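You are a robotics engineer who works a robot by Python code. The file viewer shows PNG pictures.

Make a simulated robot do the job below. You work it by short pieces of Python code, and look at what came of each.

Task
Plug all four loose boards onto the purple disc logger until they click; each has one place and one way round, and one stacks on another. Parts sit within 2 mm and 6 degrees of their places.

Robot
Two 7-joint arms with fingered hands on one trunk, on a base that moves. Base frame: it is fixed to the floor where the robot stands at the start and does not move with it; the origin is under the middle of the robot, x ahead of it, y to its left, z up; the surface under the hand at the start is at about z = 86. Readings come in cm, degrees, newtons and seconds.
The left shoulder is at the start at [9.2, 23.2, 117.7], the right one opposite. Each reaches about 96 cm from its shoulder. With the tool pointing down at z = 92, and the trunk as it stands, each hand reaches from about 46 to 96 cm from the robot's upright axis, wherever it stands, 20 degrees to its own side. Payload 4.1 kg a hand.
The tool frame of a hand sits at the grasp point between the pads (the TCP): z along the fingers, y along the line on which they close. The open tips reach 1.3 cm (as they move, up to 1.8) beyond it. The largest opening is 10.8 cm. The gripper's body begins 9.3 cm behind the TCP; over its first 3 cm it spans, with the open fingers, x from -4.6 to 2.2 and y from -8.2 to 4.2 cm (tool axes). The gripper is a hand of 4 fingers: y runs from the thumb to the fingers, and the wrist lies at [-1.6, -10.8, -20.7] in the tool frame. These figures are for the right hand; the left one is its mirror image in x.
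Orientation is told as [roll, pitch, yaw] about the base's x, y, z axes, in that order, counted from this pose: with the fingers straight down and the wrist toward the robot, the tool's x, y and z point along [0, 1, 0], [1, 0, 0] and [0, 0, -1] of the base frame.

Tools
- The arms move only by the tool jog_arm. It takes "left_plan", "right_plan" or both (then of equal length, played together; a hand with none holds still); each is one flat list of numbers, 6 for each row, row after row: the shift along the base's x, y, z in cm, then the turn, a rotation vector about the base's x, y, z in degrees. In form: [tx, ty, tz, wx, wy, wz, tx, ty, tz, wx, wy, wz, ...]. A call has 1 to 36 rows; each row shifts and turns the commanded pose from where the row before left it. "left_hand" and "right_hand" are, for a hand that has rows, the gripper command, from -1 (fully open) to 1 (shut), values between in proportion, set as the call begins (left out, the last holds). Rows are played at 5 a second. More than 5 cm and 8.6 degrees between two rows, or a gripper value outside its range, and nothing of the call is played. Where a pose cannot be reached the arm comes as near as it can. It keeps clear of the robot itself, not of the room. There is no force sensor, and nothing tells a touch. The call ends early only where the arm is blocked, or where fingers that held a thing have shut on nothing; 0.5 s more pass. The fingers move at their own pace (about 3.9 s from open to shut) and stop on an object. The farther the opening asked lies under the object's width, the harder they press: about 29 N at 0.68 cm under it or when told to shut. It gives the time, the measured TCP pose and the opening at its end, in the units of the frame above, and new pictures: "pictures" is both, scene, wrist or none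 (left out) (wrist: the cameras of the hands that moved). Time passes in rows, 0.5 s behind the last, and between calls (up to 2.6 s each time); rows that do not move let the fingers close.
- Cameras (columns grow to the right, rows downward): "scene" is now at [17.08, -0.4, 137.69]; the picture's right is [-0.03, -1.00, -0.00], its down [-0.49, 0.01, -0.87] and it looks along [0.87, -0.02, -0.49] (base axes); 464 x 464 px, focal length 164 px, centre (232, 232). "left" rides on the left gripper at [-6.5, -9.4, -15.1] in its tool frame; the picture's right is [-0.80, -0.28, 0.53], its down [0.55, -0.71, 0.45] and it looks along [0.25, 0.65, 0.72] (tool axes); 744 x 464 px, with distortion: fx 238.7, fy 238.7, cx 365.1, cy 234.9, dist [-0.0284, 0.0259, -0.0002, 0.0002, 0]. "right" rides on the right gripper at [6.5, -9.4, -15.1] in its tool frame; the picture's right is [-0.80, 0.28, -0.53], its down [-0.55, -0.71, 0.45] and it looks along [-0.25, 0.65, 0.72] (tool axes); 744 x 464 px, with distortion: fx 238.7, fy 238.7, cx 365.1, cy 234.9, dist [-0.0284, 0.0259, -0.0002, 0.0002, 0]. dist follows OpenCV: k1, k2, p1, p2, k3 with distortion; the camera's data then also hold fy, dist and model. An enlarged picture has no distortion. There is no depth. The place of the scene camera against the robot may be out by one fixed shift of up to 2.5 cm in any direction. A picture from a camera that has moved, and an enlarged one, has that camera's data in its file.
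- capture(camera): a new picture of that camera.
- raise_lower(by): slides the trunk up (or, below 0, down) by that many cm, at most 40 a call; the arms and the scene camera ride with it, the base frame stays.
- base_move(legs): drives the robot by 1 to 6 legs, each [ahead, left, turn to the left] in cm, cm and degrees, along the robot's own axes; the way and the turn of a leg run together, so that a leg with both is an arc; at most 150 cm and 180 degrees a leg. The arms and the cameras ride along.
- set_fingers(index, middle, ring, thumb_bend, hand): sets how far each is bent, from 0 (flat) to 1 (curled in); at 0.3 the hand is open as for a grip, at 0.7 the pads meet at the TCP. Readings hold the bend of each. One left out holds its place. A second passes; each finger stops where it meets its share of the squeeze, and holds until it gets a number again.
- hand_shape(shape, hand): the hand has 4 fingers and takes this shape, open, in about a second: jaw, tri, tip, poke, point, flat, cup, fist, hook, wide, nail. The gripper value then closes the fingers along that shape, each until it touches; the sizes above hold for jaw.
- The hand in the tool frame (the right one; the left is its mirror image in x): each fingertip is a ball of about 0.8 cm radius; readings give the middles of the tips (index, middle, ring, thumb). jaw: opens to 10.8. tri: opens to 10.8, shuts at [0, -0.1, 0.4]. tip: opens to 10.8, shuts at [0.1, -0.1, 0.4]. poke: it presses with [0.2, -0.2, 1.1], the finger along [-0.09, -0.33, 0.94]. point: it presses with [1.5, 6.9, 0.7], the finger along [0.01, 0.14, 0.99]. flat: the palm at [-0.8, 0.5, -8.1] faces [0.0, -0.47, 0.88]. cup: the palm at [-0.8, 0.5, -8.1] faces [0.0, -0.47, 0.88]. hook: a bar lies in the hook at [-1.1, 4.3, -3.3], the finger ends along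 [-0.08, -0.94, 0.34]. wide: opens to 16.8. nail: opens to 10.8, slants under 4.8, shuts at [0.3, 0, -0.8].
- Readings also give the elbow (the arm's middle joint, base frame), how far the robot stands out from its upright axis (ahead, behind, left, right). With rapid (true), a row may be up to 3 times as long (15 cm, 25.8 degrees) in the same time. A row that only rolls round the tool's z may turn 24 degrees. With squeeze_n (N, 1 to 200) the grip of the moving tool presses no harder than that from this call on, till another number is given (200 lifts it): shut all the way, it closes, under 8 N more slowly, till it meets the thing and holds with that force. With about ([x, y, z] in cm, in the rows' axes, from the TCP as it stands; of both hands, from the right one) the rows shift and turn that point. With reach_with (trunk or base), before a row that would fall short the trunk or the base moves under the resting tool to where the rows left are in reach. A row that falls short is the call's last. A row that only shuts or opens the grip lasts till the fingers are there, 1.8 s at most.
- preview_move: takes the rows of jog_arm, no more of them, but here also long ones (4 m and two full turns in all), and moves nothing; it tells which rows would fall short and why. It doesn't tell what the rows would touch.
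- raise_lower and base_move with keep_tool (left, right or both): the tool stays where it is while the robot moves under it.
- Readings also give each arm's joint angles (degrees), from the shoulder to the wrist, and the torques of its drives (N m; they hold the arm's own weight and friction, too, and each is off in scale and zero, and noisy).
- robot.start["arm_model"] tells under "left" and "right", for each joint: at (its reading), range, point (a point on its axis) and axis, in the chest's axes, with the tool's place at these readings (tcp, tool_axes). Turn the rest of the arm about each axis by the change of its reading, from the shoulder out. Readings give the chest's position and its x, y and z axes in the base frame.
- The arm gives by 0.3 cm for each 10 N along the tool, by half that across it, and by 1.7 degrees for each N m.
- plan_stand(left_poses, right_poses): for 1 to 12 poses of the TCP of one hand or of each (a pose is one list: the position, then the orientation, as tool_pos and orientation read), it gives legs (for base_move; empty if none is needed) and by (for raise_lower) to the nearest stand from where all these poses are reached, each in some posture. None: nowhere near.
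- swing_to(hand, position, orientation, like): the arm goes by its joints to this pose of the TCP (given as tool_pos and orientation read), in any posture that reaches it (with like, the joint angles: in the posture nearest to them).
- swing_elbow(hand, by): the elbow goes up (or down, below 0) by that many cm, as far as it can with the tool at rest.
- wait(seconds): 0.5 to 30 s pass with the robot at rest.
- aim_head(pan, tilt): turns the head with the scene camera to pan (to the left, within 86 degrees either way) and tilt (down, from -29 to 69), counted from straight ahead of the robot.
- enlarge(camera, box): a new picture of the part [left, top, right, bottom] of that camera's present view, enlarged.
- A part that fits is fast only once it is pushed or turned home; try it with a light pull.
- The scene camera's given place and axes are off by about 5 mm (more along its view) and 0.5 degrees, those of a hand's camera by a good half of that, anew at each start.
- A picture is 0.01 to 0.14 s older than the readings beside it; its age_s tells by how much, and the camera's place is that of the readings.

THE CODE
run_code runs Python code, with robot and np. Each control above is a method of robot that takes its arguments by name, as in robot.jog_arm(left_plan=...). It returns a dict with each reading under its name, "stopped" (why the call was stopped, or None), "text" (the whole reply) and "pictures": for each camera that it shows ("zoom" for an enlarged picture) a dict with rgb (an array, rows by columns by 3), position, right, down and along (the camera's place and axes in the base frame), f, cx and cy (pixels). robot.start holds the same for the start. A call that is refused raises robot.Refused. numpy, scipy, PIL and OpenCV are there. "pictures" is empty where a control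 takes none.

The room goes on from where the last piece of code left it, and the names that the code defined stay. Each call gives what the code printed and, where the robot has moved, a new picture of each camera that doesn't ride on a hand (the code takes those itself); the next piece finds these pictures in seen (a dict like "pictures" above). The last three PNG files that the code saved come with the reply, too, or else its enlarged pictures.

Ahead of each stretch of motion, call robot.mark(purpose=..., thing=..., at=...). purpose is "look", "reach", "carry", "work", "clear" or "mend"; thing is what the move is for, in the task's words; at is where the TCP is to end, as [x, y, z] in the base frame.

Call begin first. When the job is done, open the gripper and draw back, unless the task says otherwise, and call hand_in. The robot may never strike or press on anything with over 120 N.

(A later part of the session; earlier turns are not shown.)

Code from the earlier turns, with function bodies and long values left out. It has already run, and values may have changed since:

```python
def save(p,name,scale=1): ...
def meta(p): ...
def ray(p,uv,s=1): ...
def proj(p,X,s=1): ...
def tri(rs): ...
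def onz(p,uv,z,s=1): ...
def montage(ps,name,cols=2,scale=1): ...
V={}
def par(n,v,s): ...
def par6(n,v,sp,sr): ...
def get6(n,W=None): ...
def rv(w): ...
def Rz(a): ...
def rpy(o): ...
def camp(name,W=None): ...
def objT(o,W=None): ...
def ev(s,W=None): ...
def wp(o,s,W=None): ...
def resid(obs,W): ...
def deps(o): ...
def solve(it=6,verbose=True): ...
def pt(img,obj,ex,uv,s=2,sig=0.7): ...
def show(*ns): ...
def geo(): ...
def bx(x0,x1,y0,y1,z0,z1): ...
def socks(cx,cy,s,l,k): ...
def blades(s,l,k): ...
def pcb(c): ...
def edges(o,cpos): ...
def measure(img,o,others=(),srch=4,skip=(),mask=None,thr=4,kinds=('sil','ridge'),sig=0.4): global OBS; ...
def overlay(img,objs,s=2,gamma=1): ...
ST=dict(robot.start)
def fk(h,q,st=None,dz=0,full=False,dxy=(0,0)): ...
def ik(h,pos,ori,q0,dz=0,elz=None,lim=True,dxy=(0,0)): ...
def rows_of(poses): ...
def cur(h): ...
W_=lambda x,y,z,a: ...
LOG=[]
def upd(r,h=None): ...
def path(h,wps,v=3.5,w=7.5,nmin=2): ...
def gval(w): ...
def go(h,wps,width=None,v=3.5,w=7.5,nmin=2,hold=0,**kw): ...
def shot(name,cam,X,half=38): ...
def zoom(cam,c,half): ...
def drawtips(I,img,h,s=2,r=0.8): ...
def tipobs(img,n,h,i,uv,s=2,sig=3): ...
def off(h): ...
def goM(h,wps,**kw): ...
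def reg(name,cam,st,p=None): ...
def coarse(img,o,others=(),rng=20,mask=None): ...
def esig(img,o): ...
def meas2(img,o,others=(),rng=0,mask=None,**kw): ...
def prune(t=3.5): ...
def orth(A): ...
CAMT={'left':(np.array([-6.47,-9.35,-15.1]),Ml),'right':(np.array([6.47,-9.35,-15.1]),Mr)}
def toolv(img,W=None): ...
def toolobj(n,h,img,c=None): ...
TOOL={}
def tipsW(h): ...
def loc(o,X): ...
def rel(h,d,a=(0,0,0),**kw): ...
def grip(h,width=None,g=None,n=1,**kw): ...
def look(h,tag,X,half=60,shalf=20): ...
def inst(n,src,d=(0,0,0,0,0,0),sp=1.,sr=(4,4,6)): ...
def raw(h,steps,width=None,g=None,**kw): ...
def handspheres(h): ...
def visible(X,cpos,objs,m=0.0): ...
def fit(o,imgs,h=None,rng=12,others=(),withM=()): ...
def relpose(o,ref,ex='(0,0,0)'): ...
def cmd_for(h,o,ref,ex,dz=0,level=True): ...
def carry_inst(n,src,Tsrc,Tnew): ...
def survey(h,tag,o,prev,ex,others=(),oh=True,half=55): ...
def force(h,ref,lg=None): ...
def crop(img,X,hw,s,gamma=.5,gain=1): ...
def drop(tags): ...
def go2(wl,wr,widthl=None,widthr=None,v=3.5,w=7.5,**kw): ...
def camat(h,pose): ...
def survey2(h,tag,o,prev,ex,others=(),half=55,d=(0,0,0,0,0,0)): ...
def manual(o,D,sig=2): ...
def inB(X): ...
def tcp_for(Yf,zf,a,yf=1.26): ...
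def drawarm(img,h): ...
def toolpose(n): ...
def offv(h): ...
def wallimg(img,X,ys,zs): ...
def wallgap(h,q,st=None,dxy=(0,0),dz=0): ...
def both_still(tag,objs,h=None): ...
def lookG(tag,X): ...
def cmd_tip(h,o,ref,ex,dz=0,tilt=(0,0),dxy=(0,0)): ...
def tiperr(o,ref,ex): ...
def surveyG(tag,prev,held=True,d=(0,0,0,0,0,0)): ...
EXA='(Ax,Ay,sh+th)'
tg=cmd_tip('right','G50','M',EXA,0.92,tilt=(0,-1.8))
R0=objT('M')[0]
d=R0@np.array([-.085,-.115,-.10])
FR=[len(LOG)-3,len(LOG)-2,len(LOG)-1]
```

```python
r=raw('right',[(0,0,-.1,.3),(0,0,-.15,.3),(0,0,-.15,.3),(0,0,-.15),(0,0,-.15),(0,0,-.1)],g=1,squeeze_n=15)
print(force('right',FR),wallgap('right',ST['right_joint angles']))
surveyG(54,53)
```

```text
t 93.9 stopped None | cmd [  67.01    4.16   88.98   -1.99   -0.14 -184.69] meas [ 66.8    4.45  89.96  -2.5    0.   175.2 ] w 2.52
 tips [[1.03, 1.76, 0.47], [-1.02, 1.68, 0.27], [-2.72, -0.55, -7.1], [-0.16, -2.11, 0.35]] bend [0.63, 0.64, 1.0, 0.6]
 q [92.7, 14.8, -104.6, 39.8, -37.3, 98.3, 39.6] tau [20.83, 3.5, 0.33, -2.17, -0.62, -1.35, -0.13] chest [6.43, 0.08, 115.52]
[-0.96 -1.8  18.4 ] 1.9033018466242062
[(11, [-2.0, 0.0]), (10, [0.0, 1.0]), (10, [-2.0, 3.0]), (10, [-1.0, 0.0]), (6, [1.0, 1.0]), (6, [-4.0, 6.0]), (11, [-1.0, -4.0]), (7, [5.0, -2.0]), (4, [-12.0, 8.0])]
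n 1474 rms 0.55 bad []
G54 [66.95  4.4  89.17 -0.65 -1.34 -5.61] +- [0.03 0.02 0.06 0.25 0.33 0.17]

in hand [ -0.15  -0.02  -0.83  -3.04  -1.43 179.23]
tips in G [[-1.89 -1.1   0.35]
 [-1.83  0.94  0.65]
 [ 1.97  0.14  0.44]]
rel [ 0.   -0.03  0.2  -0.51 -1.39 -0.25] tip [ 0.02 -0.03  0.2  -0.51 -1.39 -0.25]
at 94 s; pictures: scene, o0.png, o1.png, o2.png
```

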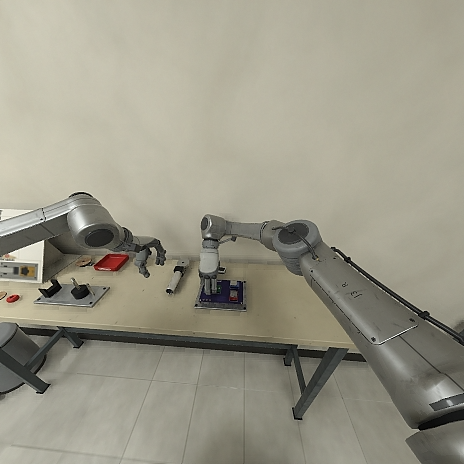

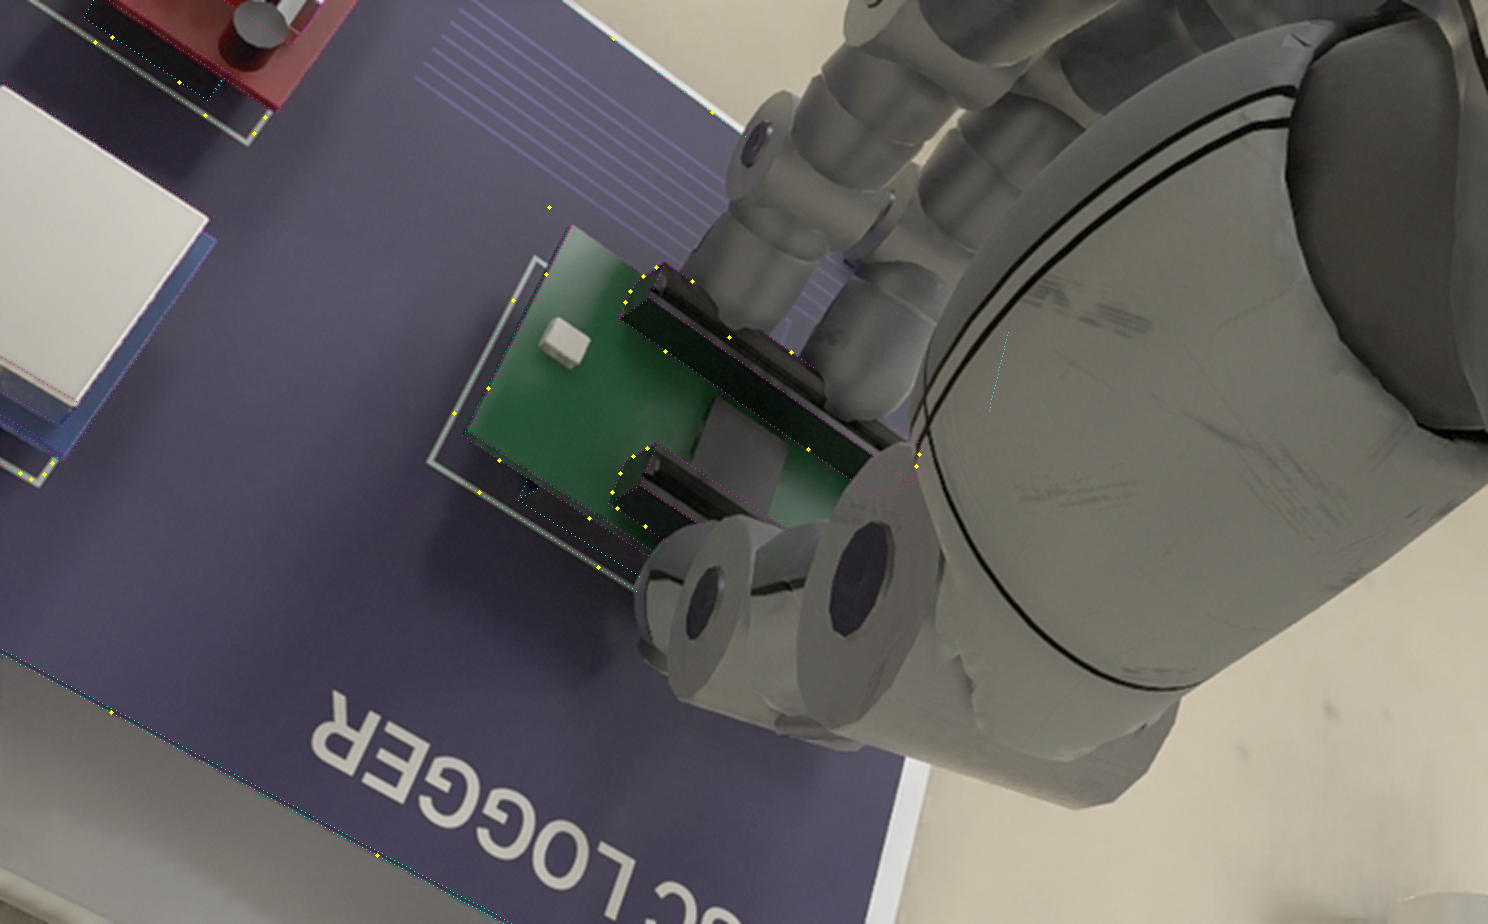

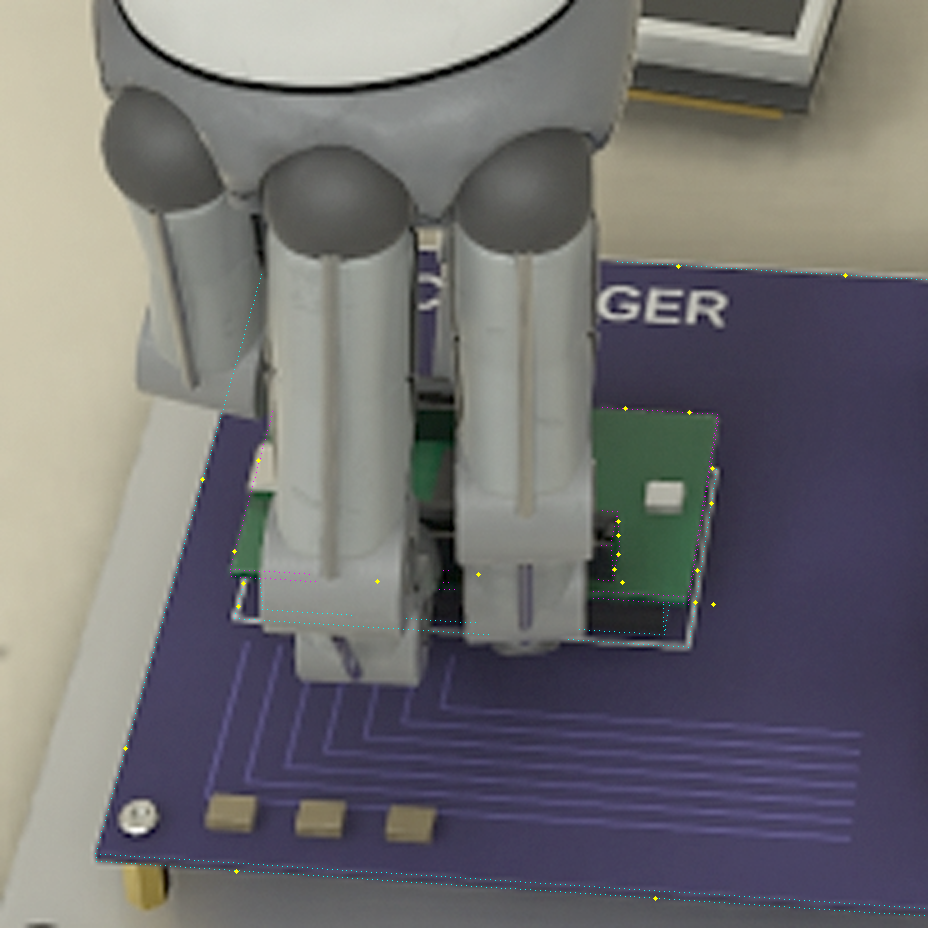

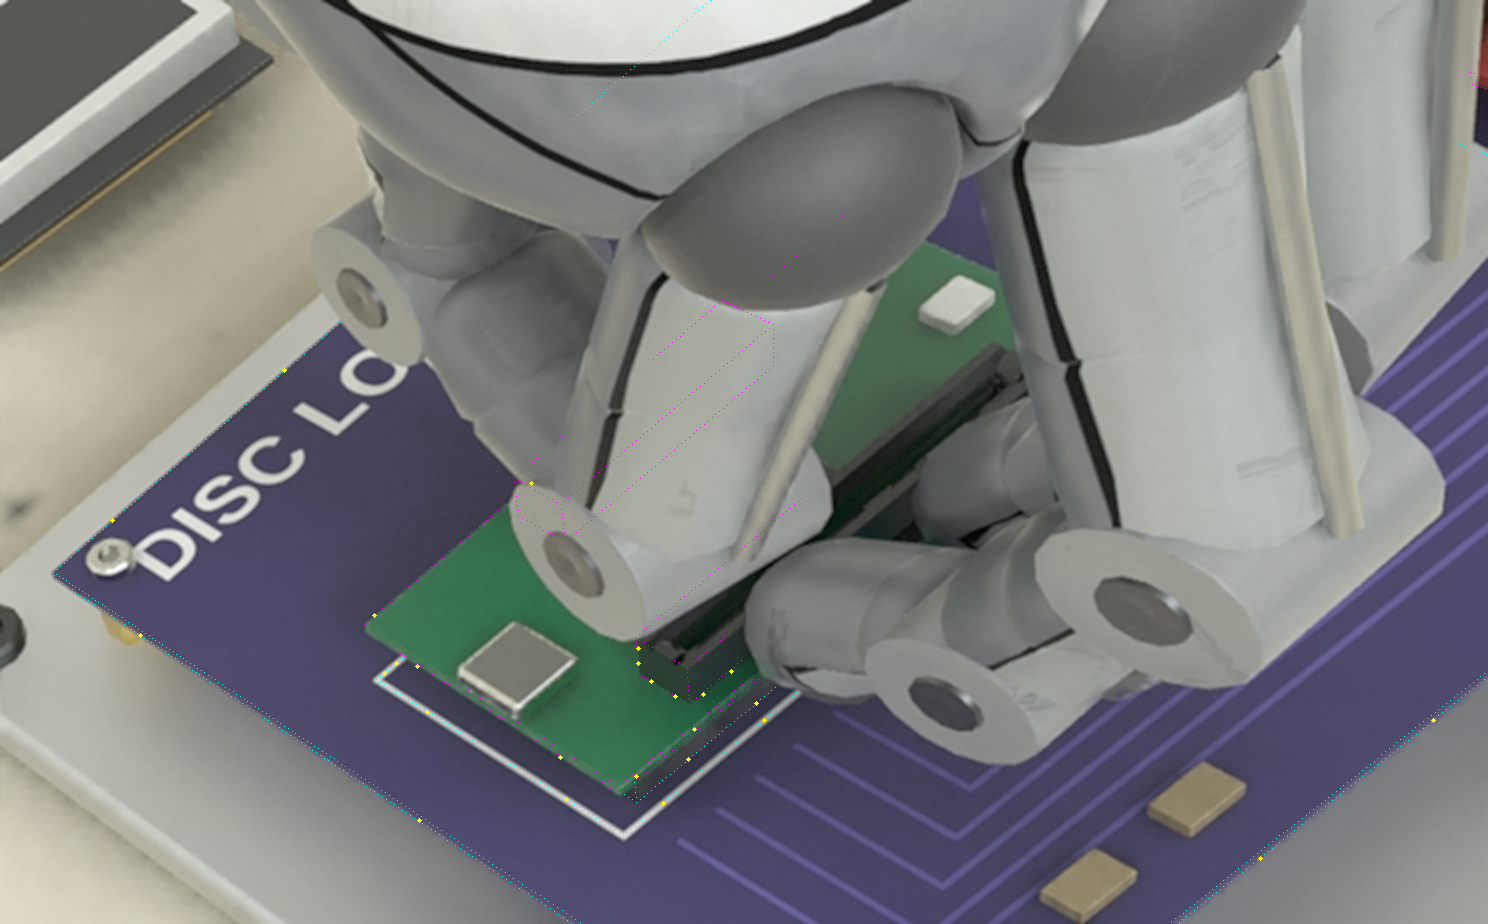

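```python
r=raw('right',[(0,0,-.15),(0,0,-.15),(0,0,-.15),(0,0,-.05)])
print(force('right',FR),wallgap('right',ST['right_joint angles']))
drop([50,51])
surveyG(55,54,held=False)
```

```text
t 95.2 stopped None | cmd [  67.01    4.16   88.48   -1.99   -0.14 -184.69] meas [ 66.79   4.44  89.91  -2.4   -0.1  175.3 ] w 2.51
 tips [[0.89, 1.65, 0.39], [-1.02, 1.68, 0.27], [-2.72, -0.55, -7.1], [-0.06, -2.25, 0.35]] bend [0.63, 0.64, 1.0, 0.6]
 q [92.6, 14.4, -104.7, 39.1, -37.3, 98.7, 39.3] tau [16.27, 1.94, -1.8, -1.47, -1.77, -2.04, -0.1] chest [6.44, 0.23, 115.48]
[-0.88 -1.39 27.22] 1.8438996574075723
[(12, [-1.0, -2.0]), (10, [0.0, 1.0]), (10, [-1.0, 3.0]), (9, [0.0, -2.0]), (6, [-1.0, 1.0]), (7, [-2.0, 7.0]), (10, [0.0, 1.0]), (6, [1.0, 2.0]), (4, [-12.0, 12.0])]
n 1376 rms 0.55 bad []
G55 [66.96  4.41 89.15 -0.73 -0.8  -5.46] +- [0.03 0.03 0.06 0.26 0.33 0.17]

in hand [ -0.18  -0.04  -0.8   -3.11  -0.96 179.21]
tips in G [[-1.81 -0.98  0.39]
 [-1.87  0.92  0.62]
 [ 2.07  0.03  0.42]]
rel [ 0.01 -0.02  0.17 -0.65 -0.86 -0.1 ] tip [ 0.02 -0.03  0.17 -0.65 -0.86 -0.1 ]
at 95 s; pictures: scene, o0.png, o1.png, o2.png
```

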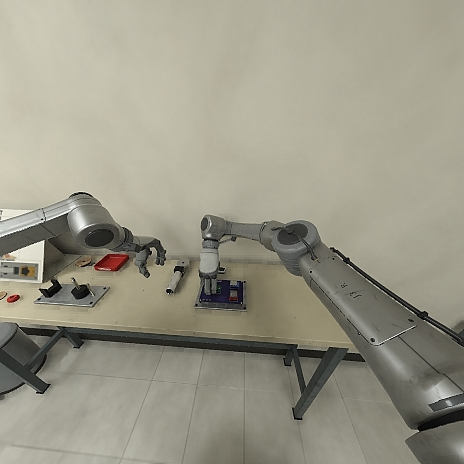

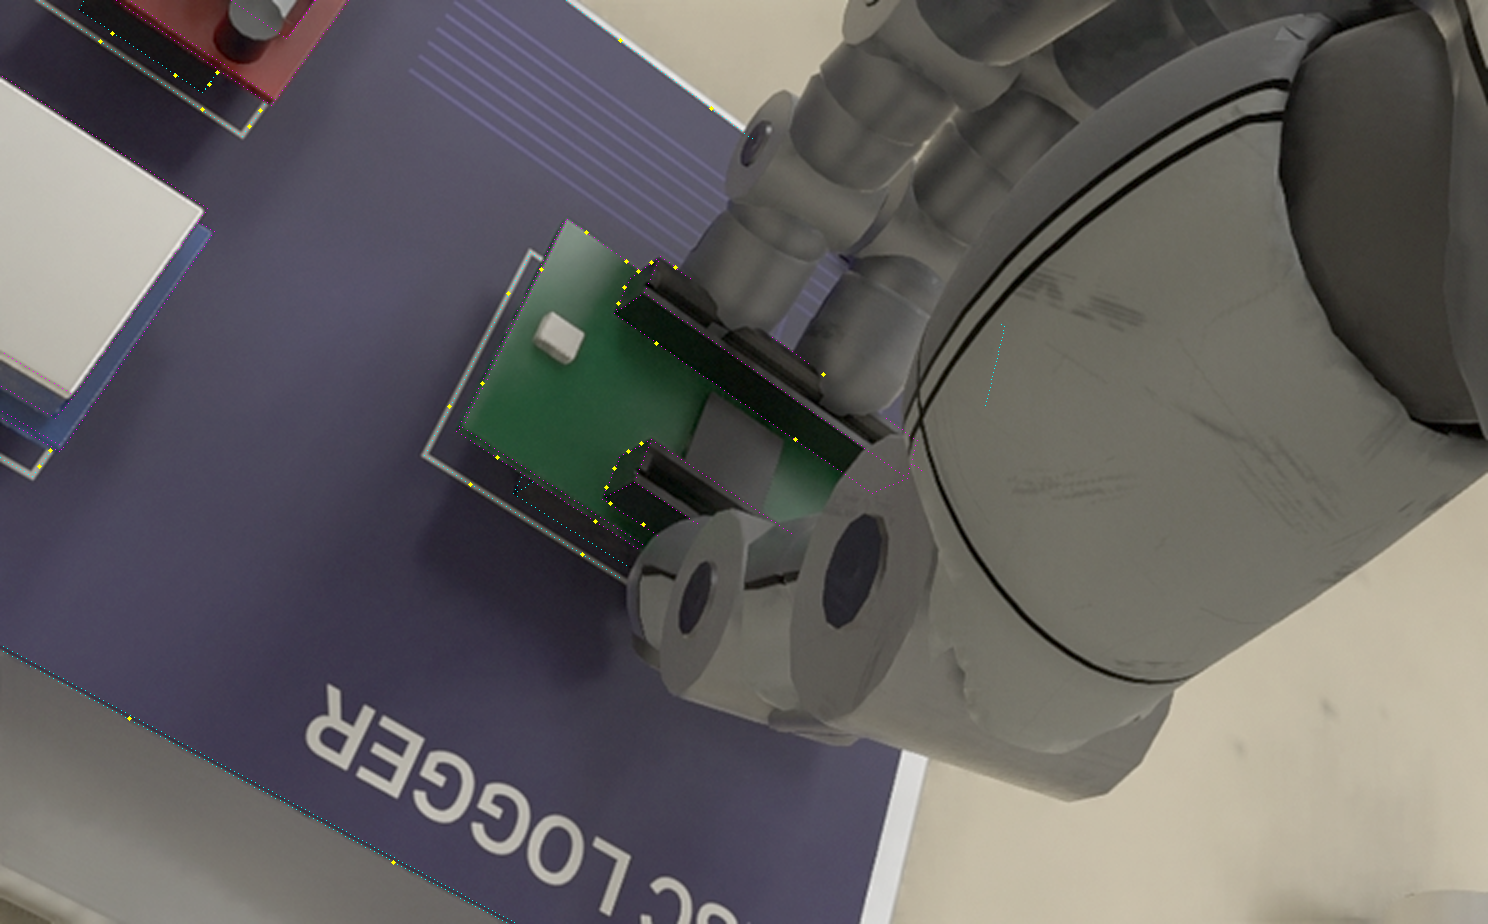

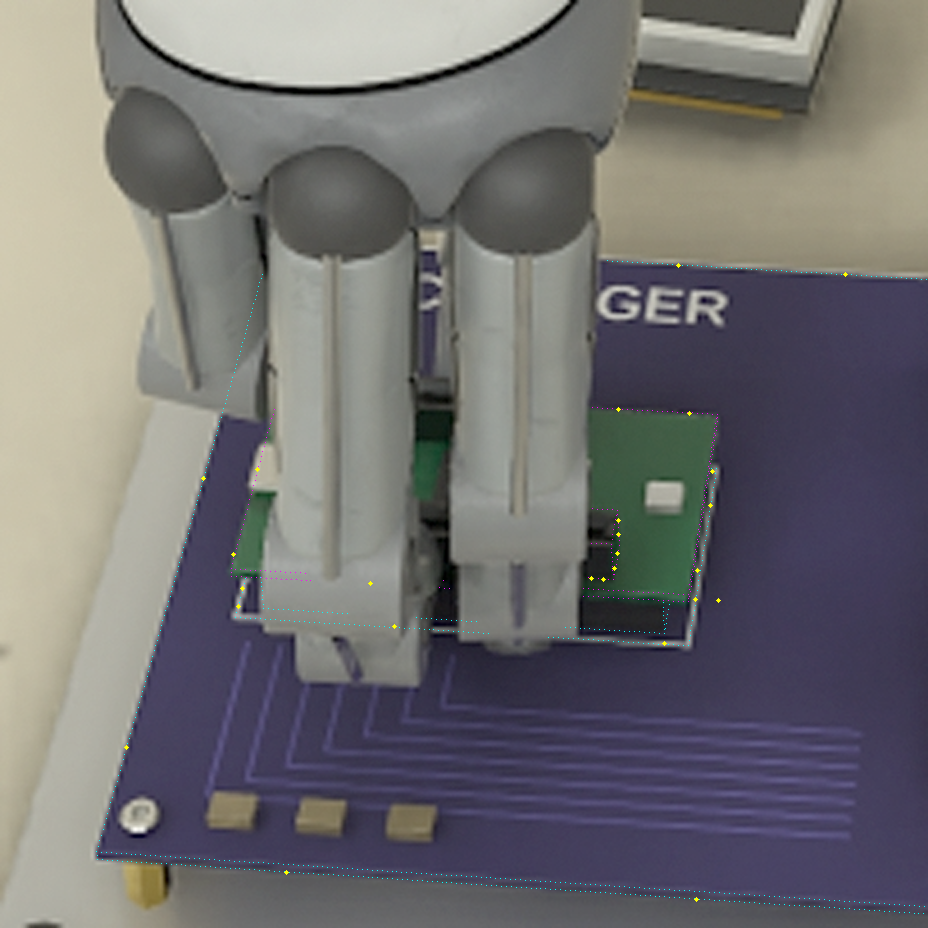

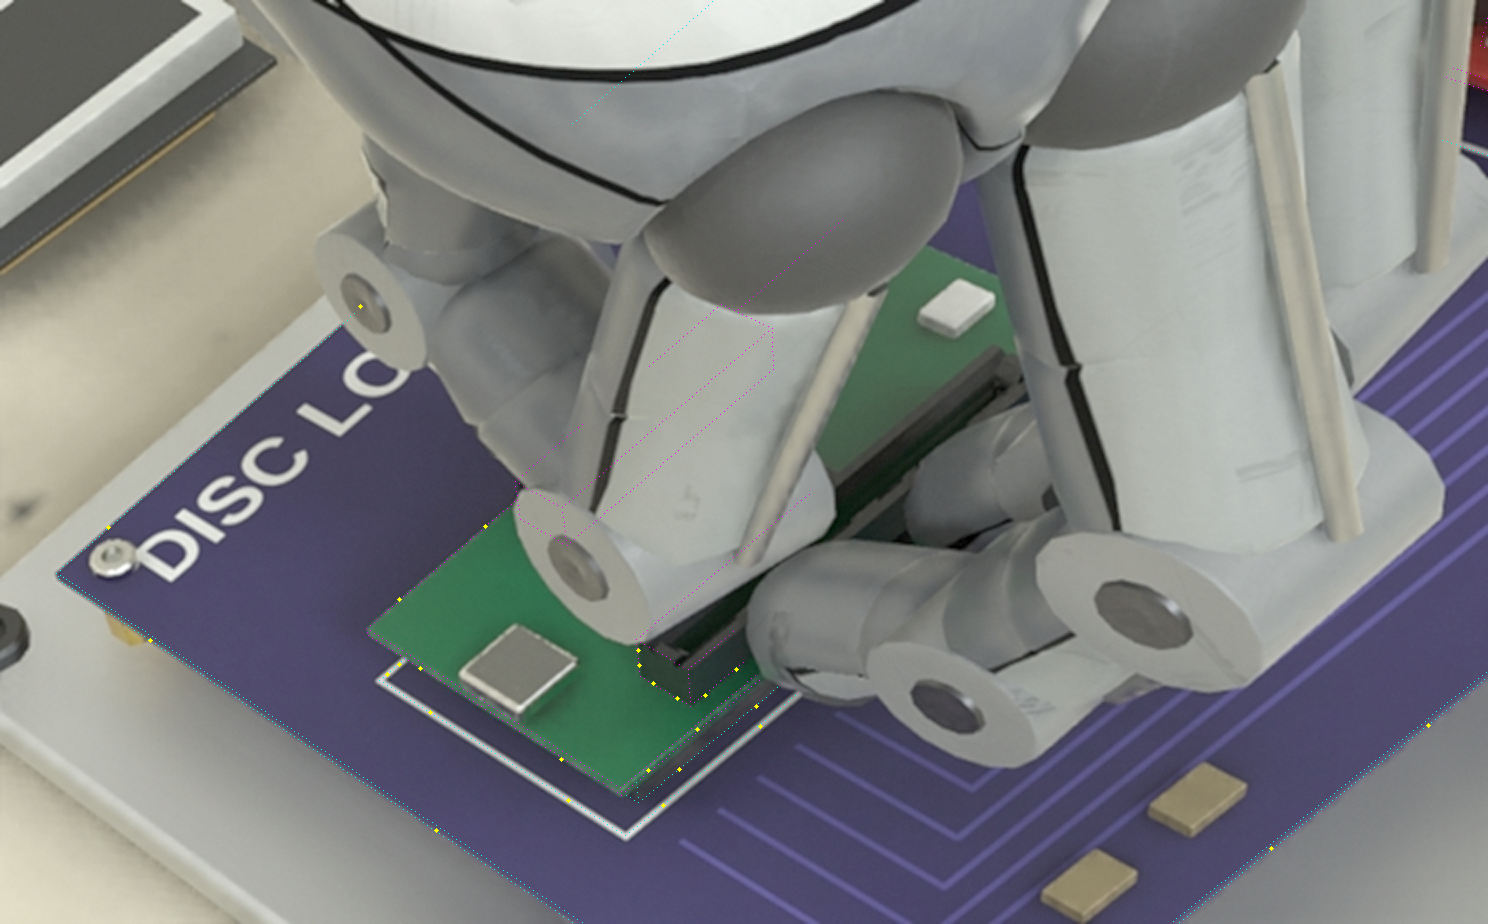

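```python
r=raw('right',[(0,0,.3),(0,0,.35),(0,0,.25)],g=1,squeeze_n=8)
print(force('right',FR))
for L_ in 'EU':
    for k in range(1,46):
        if f'{L_}{k}.0' in V and f'T{k}.0' in V: print(L_,k,relpose(f'{L_}{k}',f'T{k}'),get6(f'T{k}')[[2,5]])
print({tuple(np.round(l['cmd']['right'],0)) for l in LOG[:45]})
```

```text
t 96.3 stopped None | cmd [  67.01    4.16   89.38   -1.99   -0.14 -184.69] meas [ 66.8    4.47  89.97  -2.3    0.   175.1 ] w 2.52
 tips [[0.89, 1.77, 0.36], [-0.94, 1.66, 0.32], [-2.72, -0.55, -7.1], [-0.06, -2.25, 0.35]] bend [0.63, 0.64, 1.0, 0.6]
 q [92.8, 14.9, -104.5, 40.1, -37.5, 98.3, 40.0] tau [24.02, 5.93, 2.05, -1.98, 0.02, 0.08, 0.09] chest [6.66, 0.24, 115.52]
[ 1.44  0.74 10.28]
E 4 [-0.03  0.11 -2.01 -0.14  0.17 -2.4 ] [ 88.91 -15.8 ]
E 8 [-0.31 -0.04 -1.05 -4.17  0.58 -3.75] [ 89.33 -18.  ]
E 9 [-0.37 -0.08 -1.04 -2.31  0.89 -3.09] [91.9  -2.85]
E 10 [-0.32  0.   -1.09  0.43  0.99 -2.92] [90.95 -2.22]
E 11 [-0.38 -0.03 -1.05  0.81  1.34 -2.59] [90.74 -2.21]
E 12 [-0.38 -0.07 -1.05  1.75  1.54 -2.95] [90.75 -2.2 ]
E 13 [-0.39  0.04 -1.13  1.59  1.56 -2.96] [90.66 -2.23]
E 14 [-0.44 -0.03 -0.96  1.19  1.57 -3.1 ] [90.27 -2.33]
E 15 [-0.38 -0.03 -0.97  2.33  1.88 -2.76] [90.29 -2.37]
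E 16 [-0.4  -0.04 -0.97  1.91  1.61 -2.94] [90.48 -2.27]
E 17 [-0.31 -0.06 -1.09  3.97  2.4  -3.38] [90.48 -2.27]
E 18 [-0.27 -0.03 -1.1   4.12  2.55 -3.31] [91.91 -2.27]
E 19 [-0.36 -0.03 -1.17  4.25  2.95 -3.25] [90.65 -2.23]
E 20 [-0.45 -0.1  -1.    4.68  2.92 -3.25] [90.53 -2.3 ]
E 21 [-0.3  -0.03 -1.1   4.69  2.84 -3.16] [90.4  -2.32]
E 22 [-0.43  0.01 -1.05  4.38  2.55 -3.22] [90.25 -2.18]
E 23 [-0.48 -0.03 -1.12  2.3   2.23 -3.42] [90.41 -2.29]
E 24 [-0.33 -0.08 -1.23  2.15  2.63 -3.24] [90.48 -2.27]
E 25 [-2.93 13.95 -1.94  0.    0.91 -6.97] [91.13  1.14]
E 39 [-4.94 -3.83 -6.46 -7.81 -1.02 75.99] [ 94.96 -81.82]
E 40 [ 0.21 -0.25 -2.59 -2.21  0.89 89.83] [ 91.85 -95.5 ]
E 41 [-0.21 -0.   -2.25 -2.53  0.97 89.67] [ 91.5  -95.42]
E 42 [-0.27  0.1  -2.21 -0.82  1.02 90.07] [ 91.4  -95.63]
E 43 [-0.25  0.08 -2.3   0.42  0.86 90.23] [ 91.49 -95.59]
U 28 [-0.01 -0.18 -0.34  0.32 -0.11 89.74] [87.3   1.52]
U 29 [-0.16 -0.14 -0.33  0.32  1.66 87.65] [87.87  1.53]
U 30 [-0.25 -0.18 -0.57 -5.65  0.64 89.35] [ 91.49 -94.76]
U 31 [-0.15 -0.05 -0.5  -5.16  0.1  89.08] [ 90.35 -94.62]
U 32 [-0.19 -0.11 -0.48 -5.35  0.19 89.81] [ 90.22 -94.63]
U 33 [ -0.05  -0.23  -2.65 -13.09  -2.57  88.86] [ 92.2  -94.66]
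U 34 [  0.06  -0.12  -2.45 -31.09   1.03  90.17] [ 92.1  -95.11]
U 35 [ -0.14   0.03  -1.54 -15.81  -0.09  90.17] [ 91.18 -95.16]
U 36 [ -0.08  -0.01  -1.41 -13.64   0.58  90.21] [ 90.84 -95.13]
U 37 [ -0.37   0.11  -1.57 -17.83   0.6   90.1 ] [ 90.64 -95.06]
U 38 [ -0.49  -0.    -1.49 -19.3    0.87  90.38] [ 90.48 -95.21]
U 39 [-3.74  1.22 -6.31 -7.81 -1.68 77.08] [ 94.96 -81.82]
{(np.float64(64.0), np.float64(-4.0), np.float64(90.0), np.float64(-0.0), np.float64(0.0), np.float64(-95.0)), (np.float64(69.0), np.float64(-5.0), np.float64(89.0), np.float64(0.0), np.float64(17.0), np.float64(-95.0)), (np.float64(51.0), np.float64(-27.0), np.float64(114.0), np.float64(0.0), np.float64(0.0), np.float64(0.0)), (np.float64(69.0), np.float64(-5.0), np.float64(90.0), np.float64(0.0), np.float64(5.0), np.float64(-95.0)), (np.float64(64.0), np.float64(-4.0), np.float64(91.0), np.float64(-0.0), np.float64(3.0), np.float64(-95.0)), (np.float64(64.0), np.float64(-4.0), np.float64(90.0), np.float64(-0.0), np.float64(3.0), np.float64(-95.0)), (np.float64(68.0), np.float64(-9.0), np.float64(95.0), np.float64(0.0), np.float64(8.0), np.float64(-82.0)), (np.float64(69.0), np.float64(-4.0), np.float64(92.0), np.float64(0.0), np.float64(12.0), np.float64(-95.0)), (np.float64(69.0), np.float64(-5.0), np.float64(91.0), np.float64(0.0), np.float64(16.0), np.float64(-95.0)), (np.float64(69.0), np.float64(-5.0), np.float64(90.0), np.float64(0.0), np.float64(5.0), np.float64(-94.0)), (np.float64(69.0), np.float64(-4.0), np.float64(92.0), np.float64(0.0), np.float64(4.0), np.float64(-95.0)), (np.float64(69.0), np.float64(-5.0), np.float64(90.0), np.float64(0.0), np.float64(15.0), np.float64(-95.0)), (np.float64(69.0), np.float64(-5.0), np.float64(90.0), np.float64(0.0), np.float64(16.0), np.float64(-95.0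)), (np.float64(67.0), np.float64(-18.0), np.float64(87.0), np.float64(0.0), np.float64(-0.0), np.float64(1.0)), (np.float64(67.0), np.float64(-18.0), np.float64(88.0), np.float64(0.0), np.float64(-0.0), np.float64(1.0)), (np.float64(64.0), np.float64(-4.0), np.float64(92.0), np.float64(-0.0), np.float64(3.0), np.float64(-95.0)), (np.float64(69.0), np.float64(-5.0), np.float64(91.0), np.float64(1.0), np.float64(6.0), np.float64(-95.0)), (np.float64(67.0), np.float64(-18.0), np.float64(91.0), np.float64(0.0), np.float64(0.0), np.float64(1.0))}
at 96 s; pictures: scene
```

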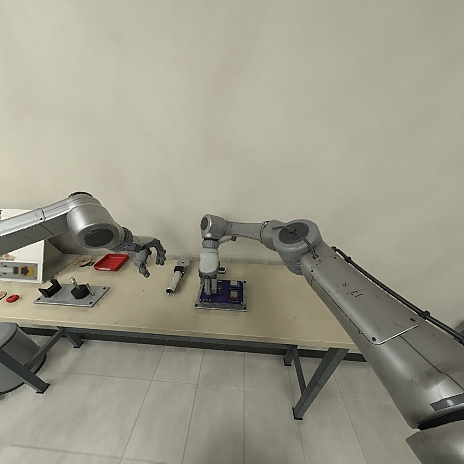

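```python
robot.mark(purpose='clear',thing='green board',at=[61,-20,100])
r=raw('right',[(0,0,.15),(0,0,.1),(0,0,.05),(0,0,.3),(-.05,0,.8),(-.3,-.1,1.1),(-.4,-.3,.9)],width=4.4)
print(force('right',FR))
surveyG(56,55,held=False)
```

```text
t 98.1 stopped None | cmd [  66.26    3.76   92.78   -1.99   -0.14 -184.69] meas [ 66.05   3.79  93.3   -2.2    0.1  175.1 ] w 4.37
 tips [[0.87, 2.99, 0.56], [-0.95, 2.86, 0.46], [-2.68, -0.76, -5.97], [-0.28, -3.03, 0.3]] bend [0.53, 0.54, 0.95, 0.54]
 q [96.4, 18.5, -105.0, 46.6, -35.2, 97.5, 42.5] tau [28.86, 7.17, 4.82, -3.42, 1.34, 0.59, 0.02] chest [6.63, 0.17, 115.28]
[ 0.12 -0.4   0.38]
[(11, [3.0, 2.0]), (10, [0.0, 1.0]), (8, [-5.0, 1.0]), (11, [3.0, 2.0]), (6, [-2.0, 1.0]), (8, [-7.0, 2.0]), (6, [-5.0, -3.0]), (4, [-1.0, 0.0]), (11, [0.0, 0.0])]
n 1456 rms 0.55 bad []
G56 [66.96  4.41 89.16 -0.1  -0.38 -5.44] +- [0.03 0.02 0.06 0.27 0.3  0.17]

in hand [ -0.93  -0.48  -4.13  -2.21  -0.32 179.34]
tips in G [[-3.88 -1.53  3.54]
 [-3.77  0.28  3.71]
 [ 2.12 -0.32  3.81]]
rel [ 0.01 -0.02  0.18 -0.06 -0.37 -0.09] tip [ 0.01 -0.02  0.18 -0.06 -0.37 -0.09]
at 98 s; pictures: scene, o0.png, o1.png, o2.png
```

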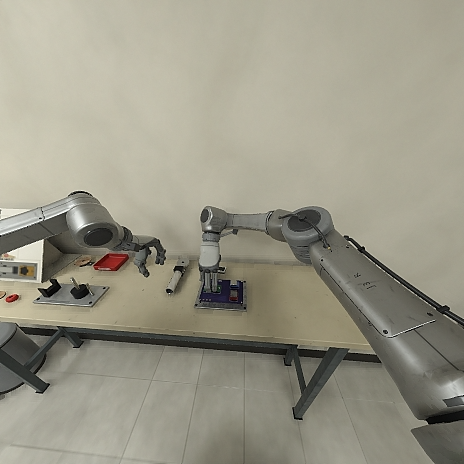

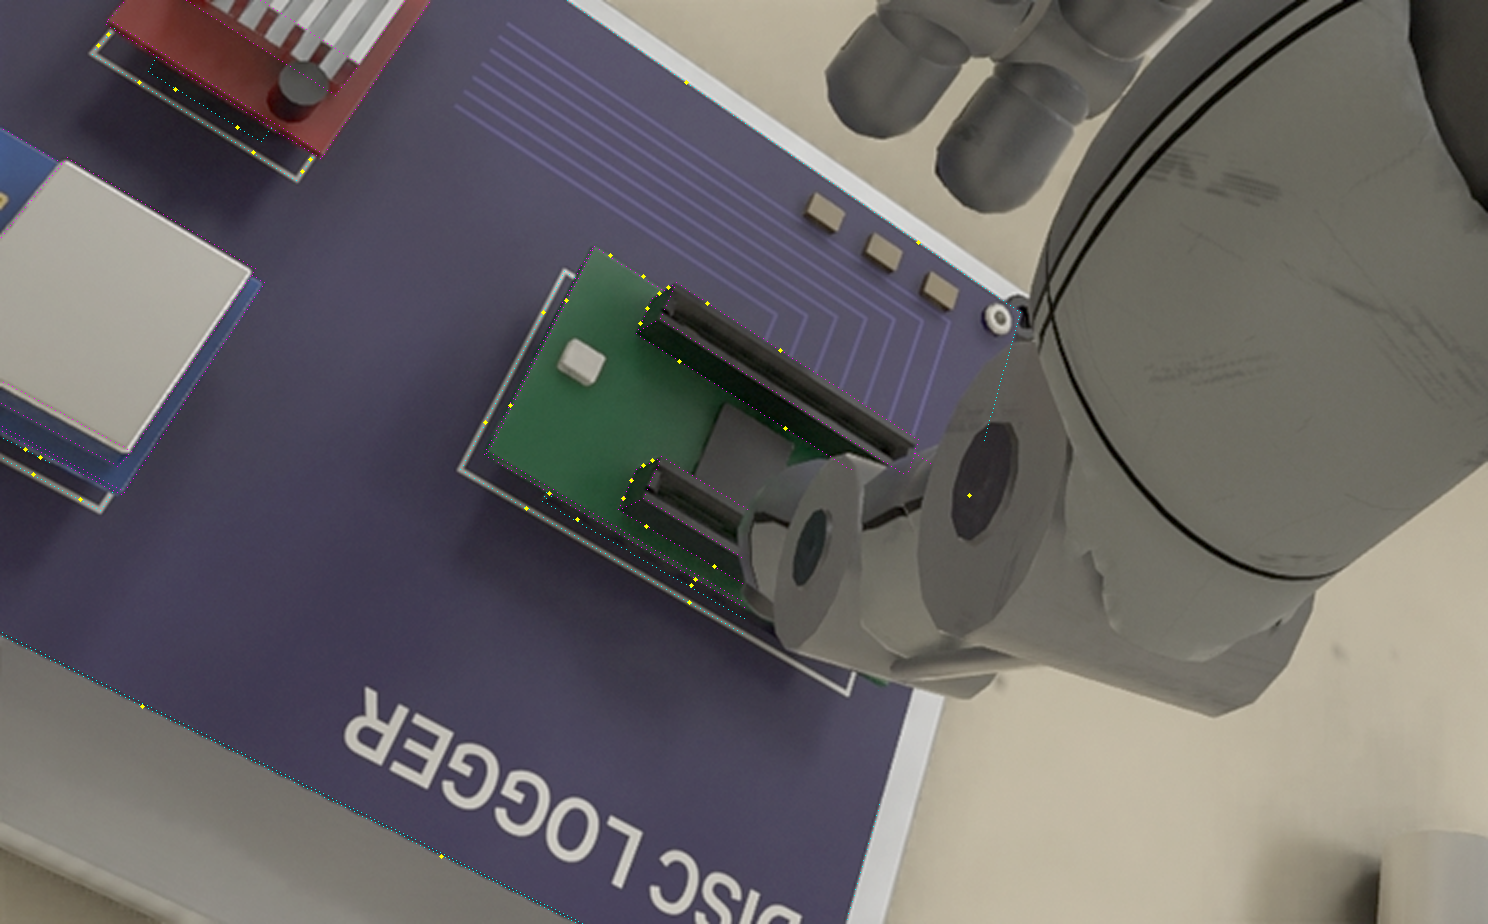

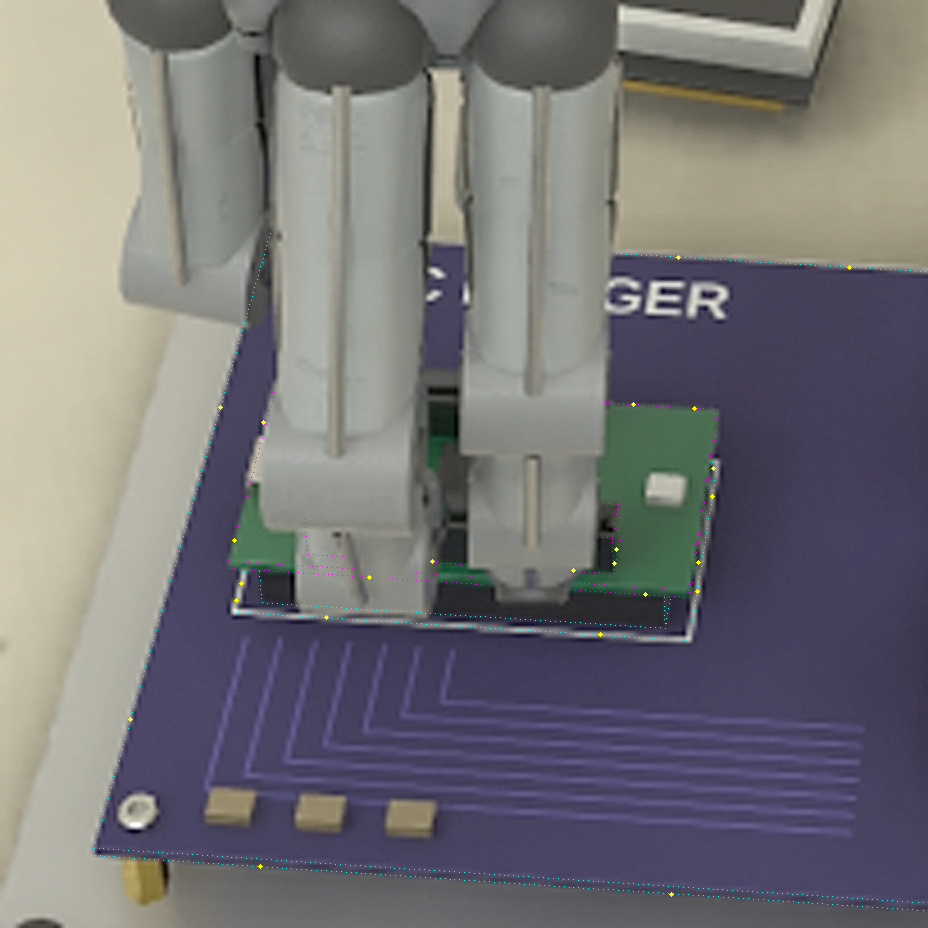

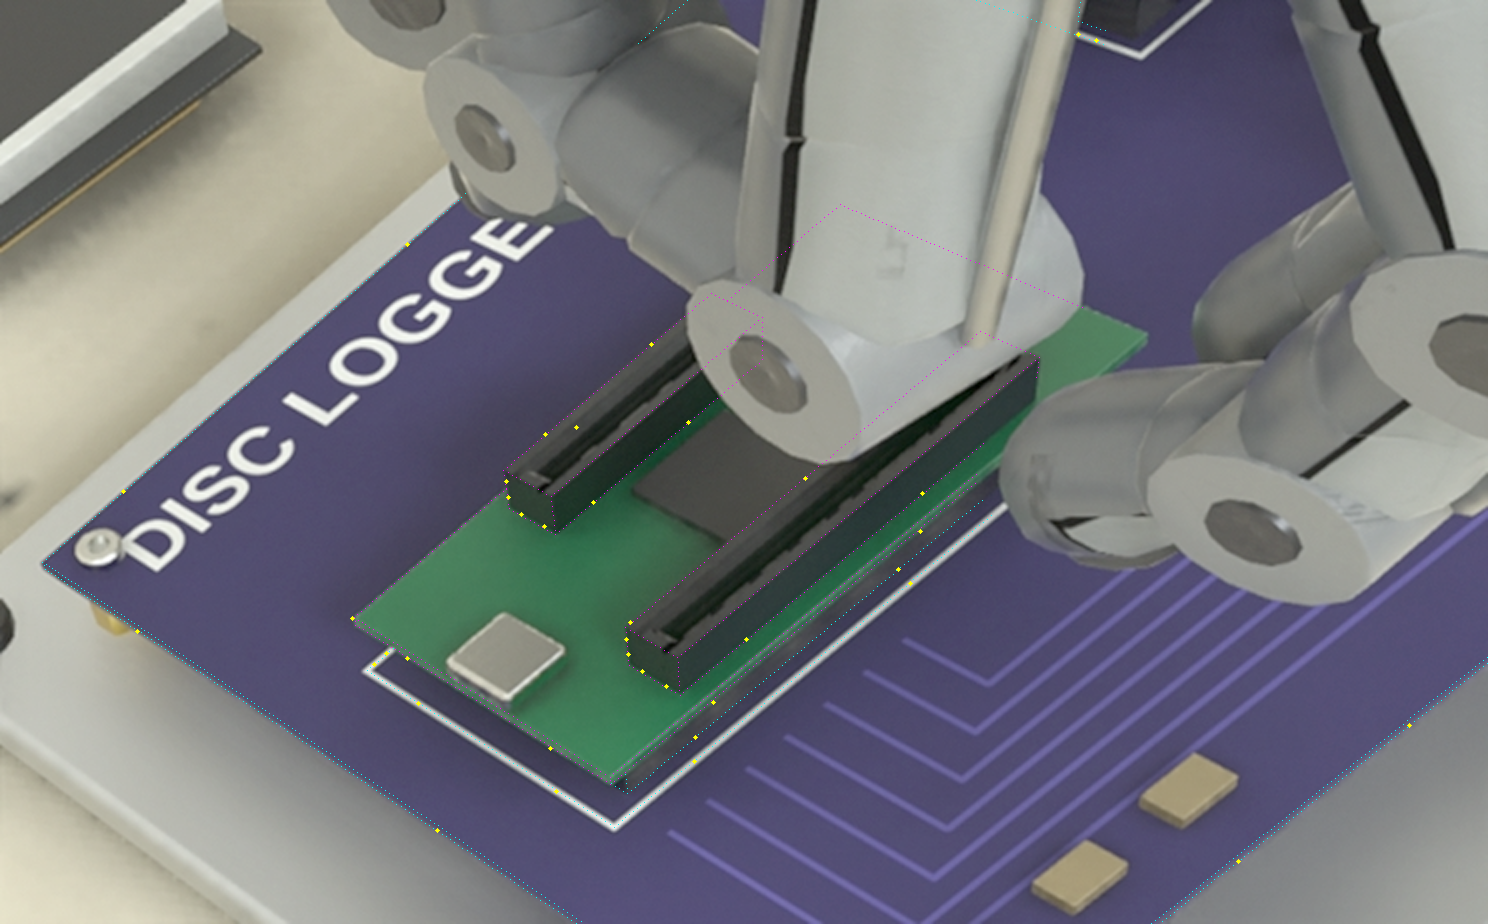

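```python
OTH=['E44','U44','G56']
drop([52,53,54])
X=get6('D0')[:3]
shot('L56D','left',X,26);shot('S56D','scene',X,14)
inst('D56','D0',sp=.4,sr=(1,1,2))
fit('D56',['L56D','S56D'],'right',others=OTH)
print(get6('D0'))
save(overlay('L56D',['D56'],gamma=.7),'o0.png');save(overlay('S56D',['D56'],gamma=.7),'o1.png')
print(ST['left_fingertips'],ST['left_width'],ST['left_shape'],ST['left_joint angles'],ST["left joints allow a turn about the tool's z of"],TOOL)
print(offv('left'))
```

```text
[(10, [0.0, -1.0]), (6, [0.0, 1.0])]
n 1237 rms 0.54 bad []
D56 [ 79.06   1.99  86.94   0.17  -0.01 -12.14] +- [0.05 0.03 0.07 0.35 0.37 0.29]

[ 79.07   1.98  86.93   0.    -0.   -12.19]
[[-0.91, 2.96, 0.45], [0.91, 3.12, 0.39], [2.66, -0.68, -6.05], [0.29, -3.09, 0.2]] 4.53 tri [65.0, 74.2, -48.2, 111.2, -106.2, 70.1, -142.4] [20.0, -340.0] {'left': 'T24', 'right': 'T56'}
[ -1.4  -26.62 -10.5   -1.84  -1.46  13.74]
at 98 s; pictures: o0.png, o1.png
```

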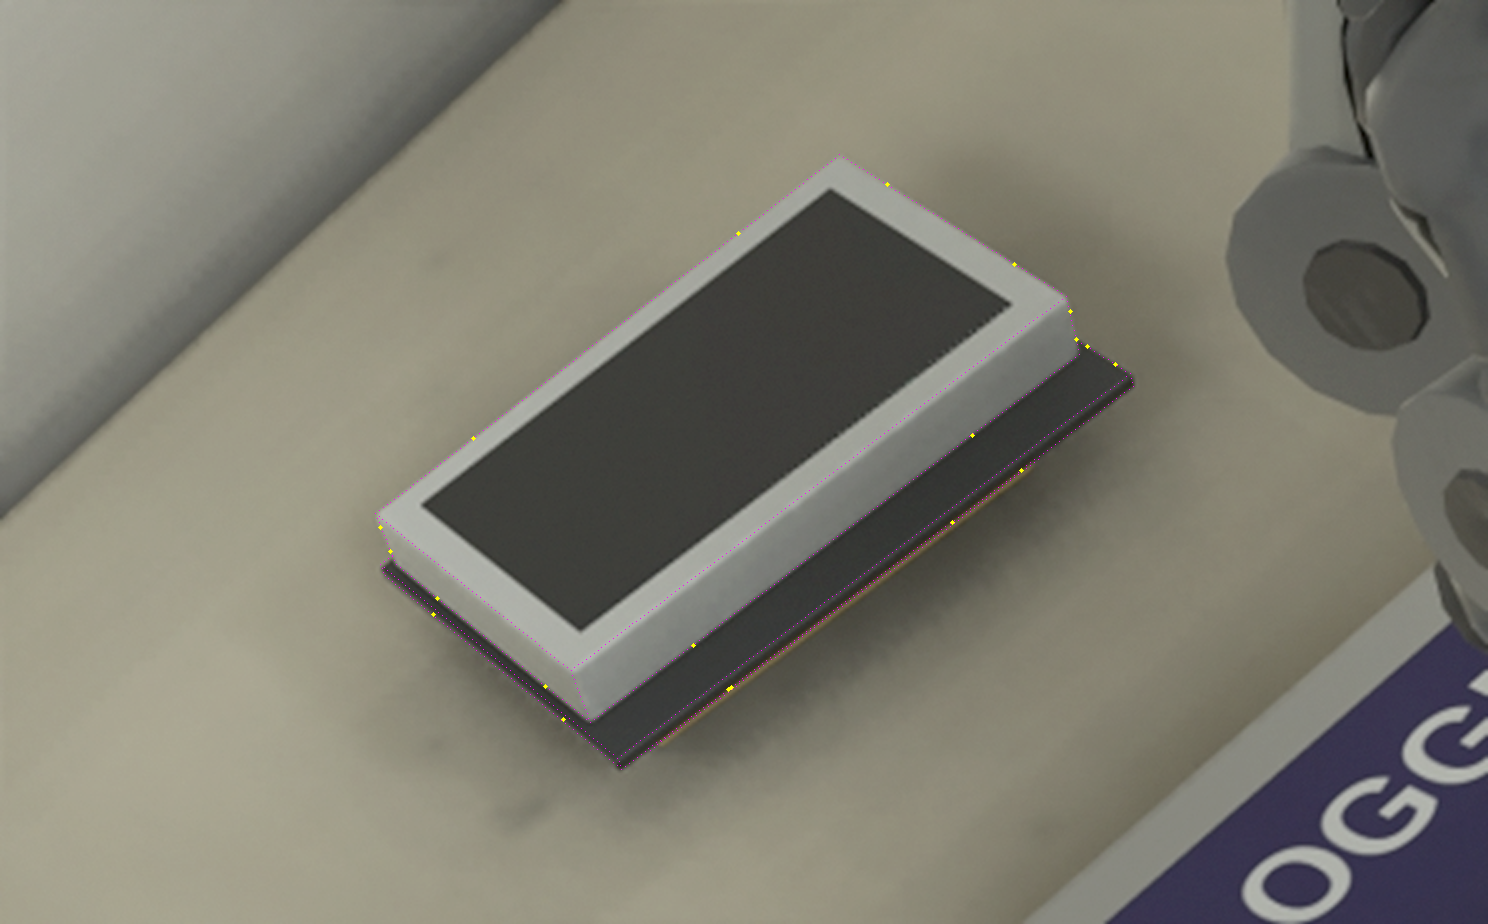

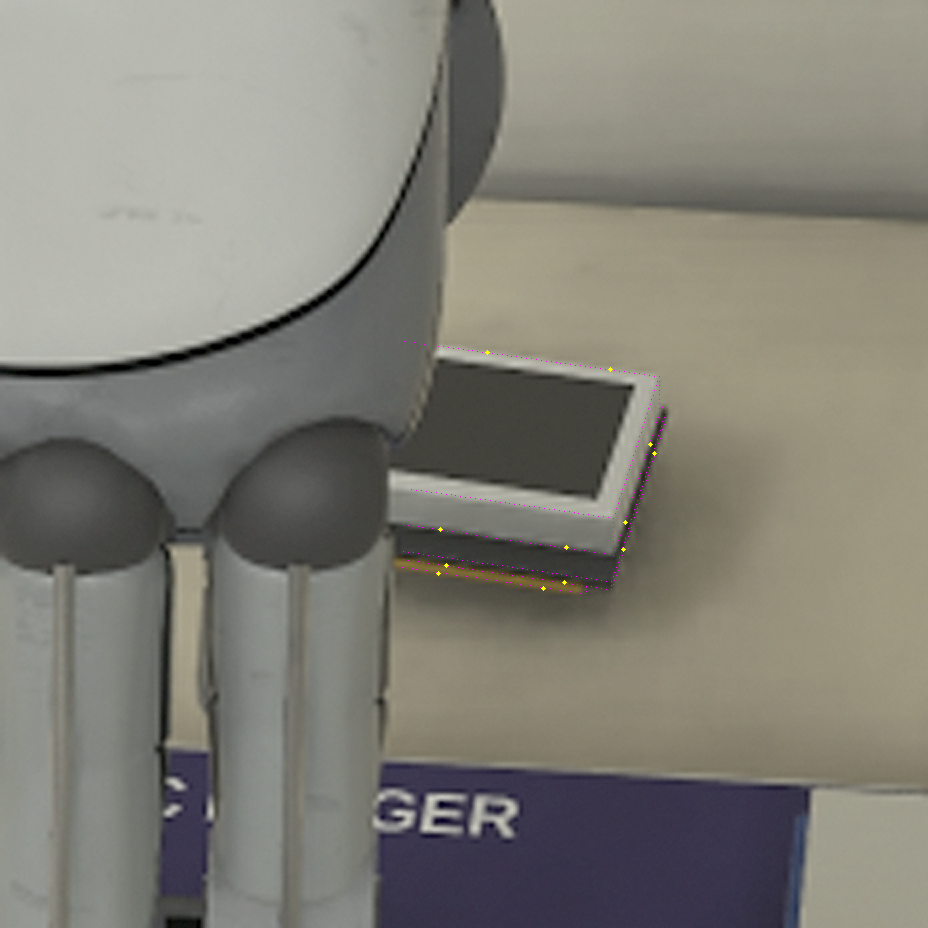

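```python
Rd=Rz(V['D56.5']);pg=get6('D56')[:3]+Rd@[.45,0,.9]
print(pg)
WL=[np.array([73.5,10,97,0,1,-14]),np.array([78.2,2.8,92.8,0,2,-12.3]),np.r_[pg+[-.2,0,2.0],0,2.5,-12.15]]
WR=[np.array([64.5,-2,95.5,-1,0,-185]),W_(62,-21,98,-187)]
n=max(len(path('left',WL,2.8)),len(path('right',WR,2.8)))-1
Ql=path('left',WL,2.8,7.5,n);Qr=path('right',WR,2.8,7.5,n)
print(robot.preview_move(left_plan=rows_of(list(Ql)),right_plan=rows_of(list(Qr)))['text'])
ql=np.array(ST['left_joint angles']);qr=np.array(ST['right_joint angles'])
for a,b in zip(Ql[1:],Qr[1:]):
    ql,e1,el=ik('left',a[:3],a[3:],ql);qr,e2,er=ik('right',b[:3],b[3:],qr)
    pl,Rl,ptl,_=fk('left',ql,full=True);pr_,Rr,ptr,_=fk('right',qr,full=True)
    A=np.r_[ptl[3:],[pl,pl+Rl@CAMT['left'][0],pl+Rl@[1,0,-10]]];B=np.r_[ptr[3:],[pr_,pr_+Rr@[-1,0,-10],(ptr[4]+ptr[5])/2]]
    print(a[:3],b[:3],round(e1,2),round(e2,2),round(wallgap('right',qr),1),round(wallgap('left',ql),1),np.linalg.norm(A[:,None]-B[None],axis=2).min().round(1))
print(ql,qr)
```

```text
[79.5   1.89 87.84]
every row is in reach
left fingertips at the last pose, as now bent (base frame): [[82.1, 0.6, 89.3], [82.6, 2.4, 89.3], [79.5, 4.9, 95.9], [76.4, 3.1, 89.7]]
right fingertips at the last pose, as now bent (base frame): [[58.7, -21.4, 97.8], [59.0, -19.7, 97.9], [62.9, -18.3, 104.3], [64.8, -21.0, 98.0]]
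[ 65.78  22.21 100.86] [66.    3.03 93.2 ] 0.0 0.0 2.0 24.4 18.7
[ 66.81  20.56 100.53] [65.49  1.56 94.04] 0.0 0.0 2.3 23.2 18.7
[ 68.14  18.44 100.  ] [64.87 -0.44 95.  ] 0.0 0.0 2.6 21.6 19.0
[69.46 16.34 99.38] [64.38 -2.59 95.64] 0.0 0.0 2.9 20.0 17.7
[70.78 14.26 98.67] [63.95 -4.8  96.13] 0.0 0.0 3.1 18.4 16.7
[72.09 12.2  97.89] [63.54 -7.02 96.58] 0.0 0.0 3.4 16.8 15.9
[73.4  10.16 97.07] [63.16 -9.26 96.98] 0.0 0.0 3.6 15.3 15.4
[74.67  8.11 96.23] [ 62.82 -11.51  97.32] 0.0 0.0 3.8 13.8 15.2
[75.9   6.06 95.33] [ 62.52 -13.77  97.6 ] 0.0 0.0 3.9 12.3 15.2
[77.14  4.13 94.19] [ 62.29 -16.06  97.81] 0.0 0.0 4.0 10.8 15.6
[78.36  2.65 92.52] [ 62.12 -18.35  97.95] 0.0 0.0 4.1 9.4 16.7
[79.02  2.07 90.77] [ 62.03 -20.11  97.99] 0.0 0.0 4.2 8.6 18.2
[79.3   1.89 89.84] [ 62. -21.  98.] 0.0 0.01 4.2 8.3 19.1
[  74.39   32.83  -59.88   73.45 -124.91   69.71 -136.92] [  97.25   53.41 -106.63   75.75  -43.18   98.25   38.3 ]
at 98 s; pictures: scene
```

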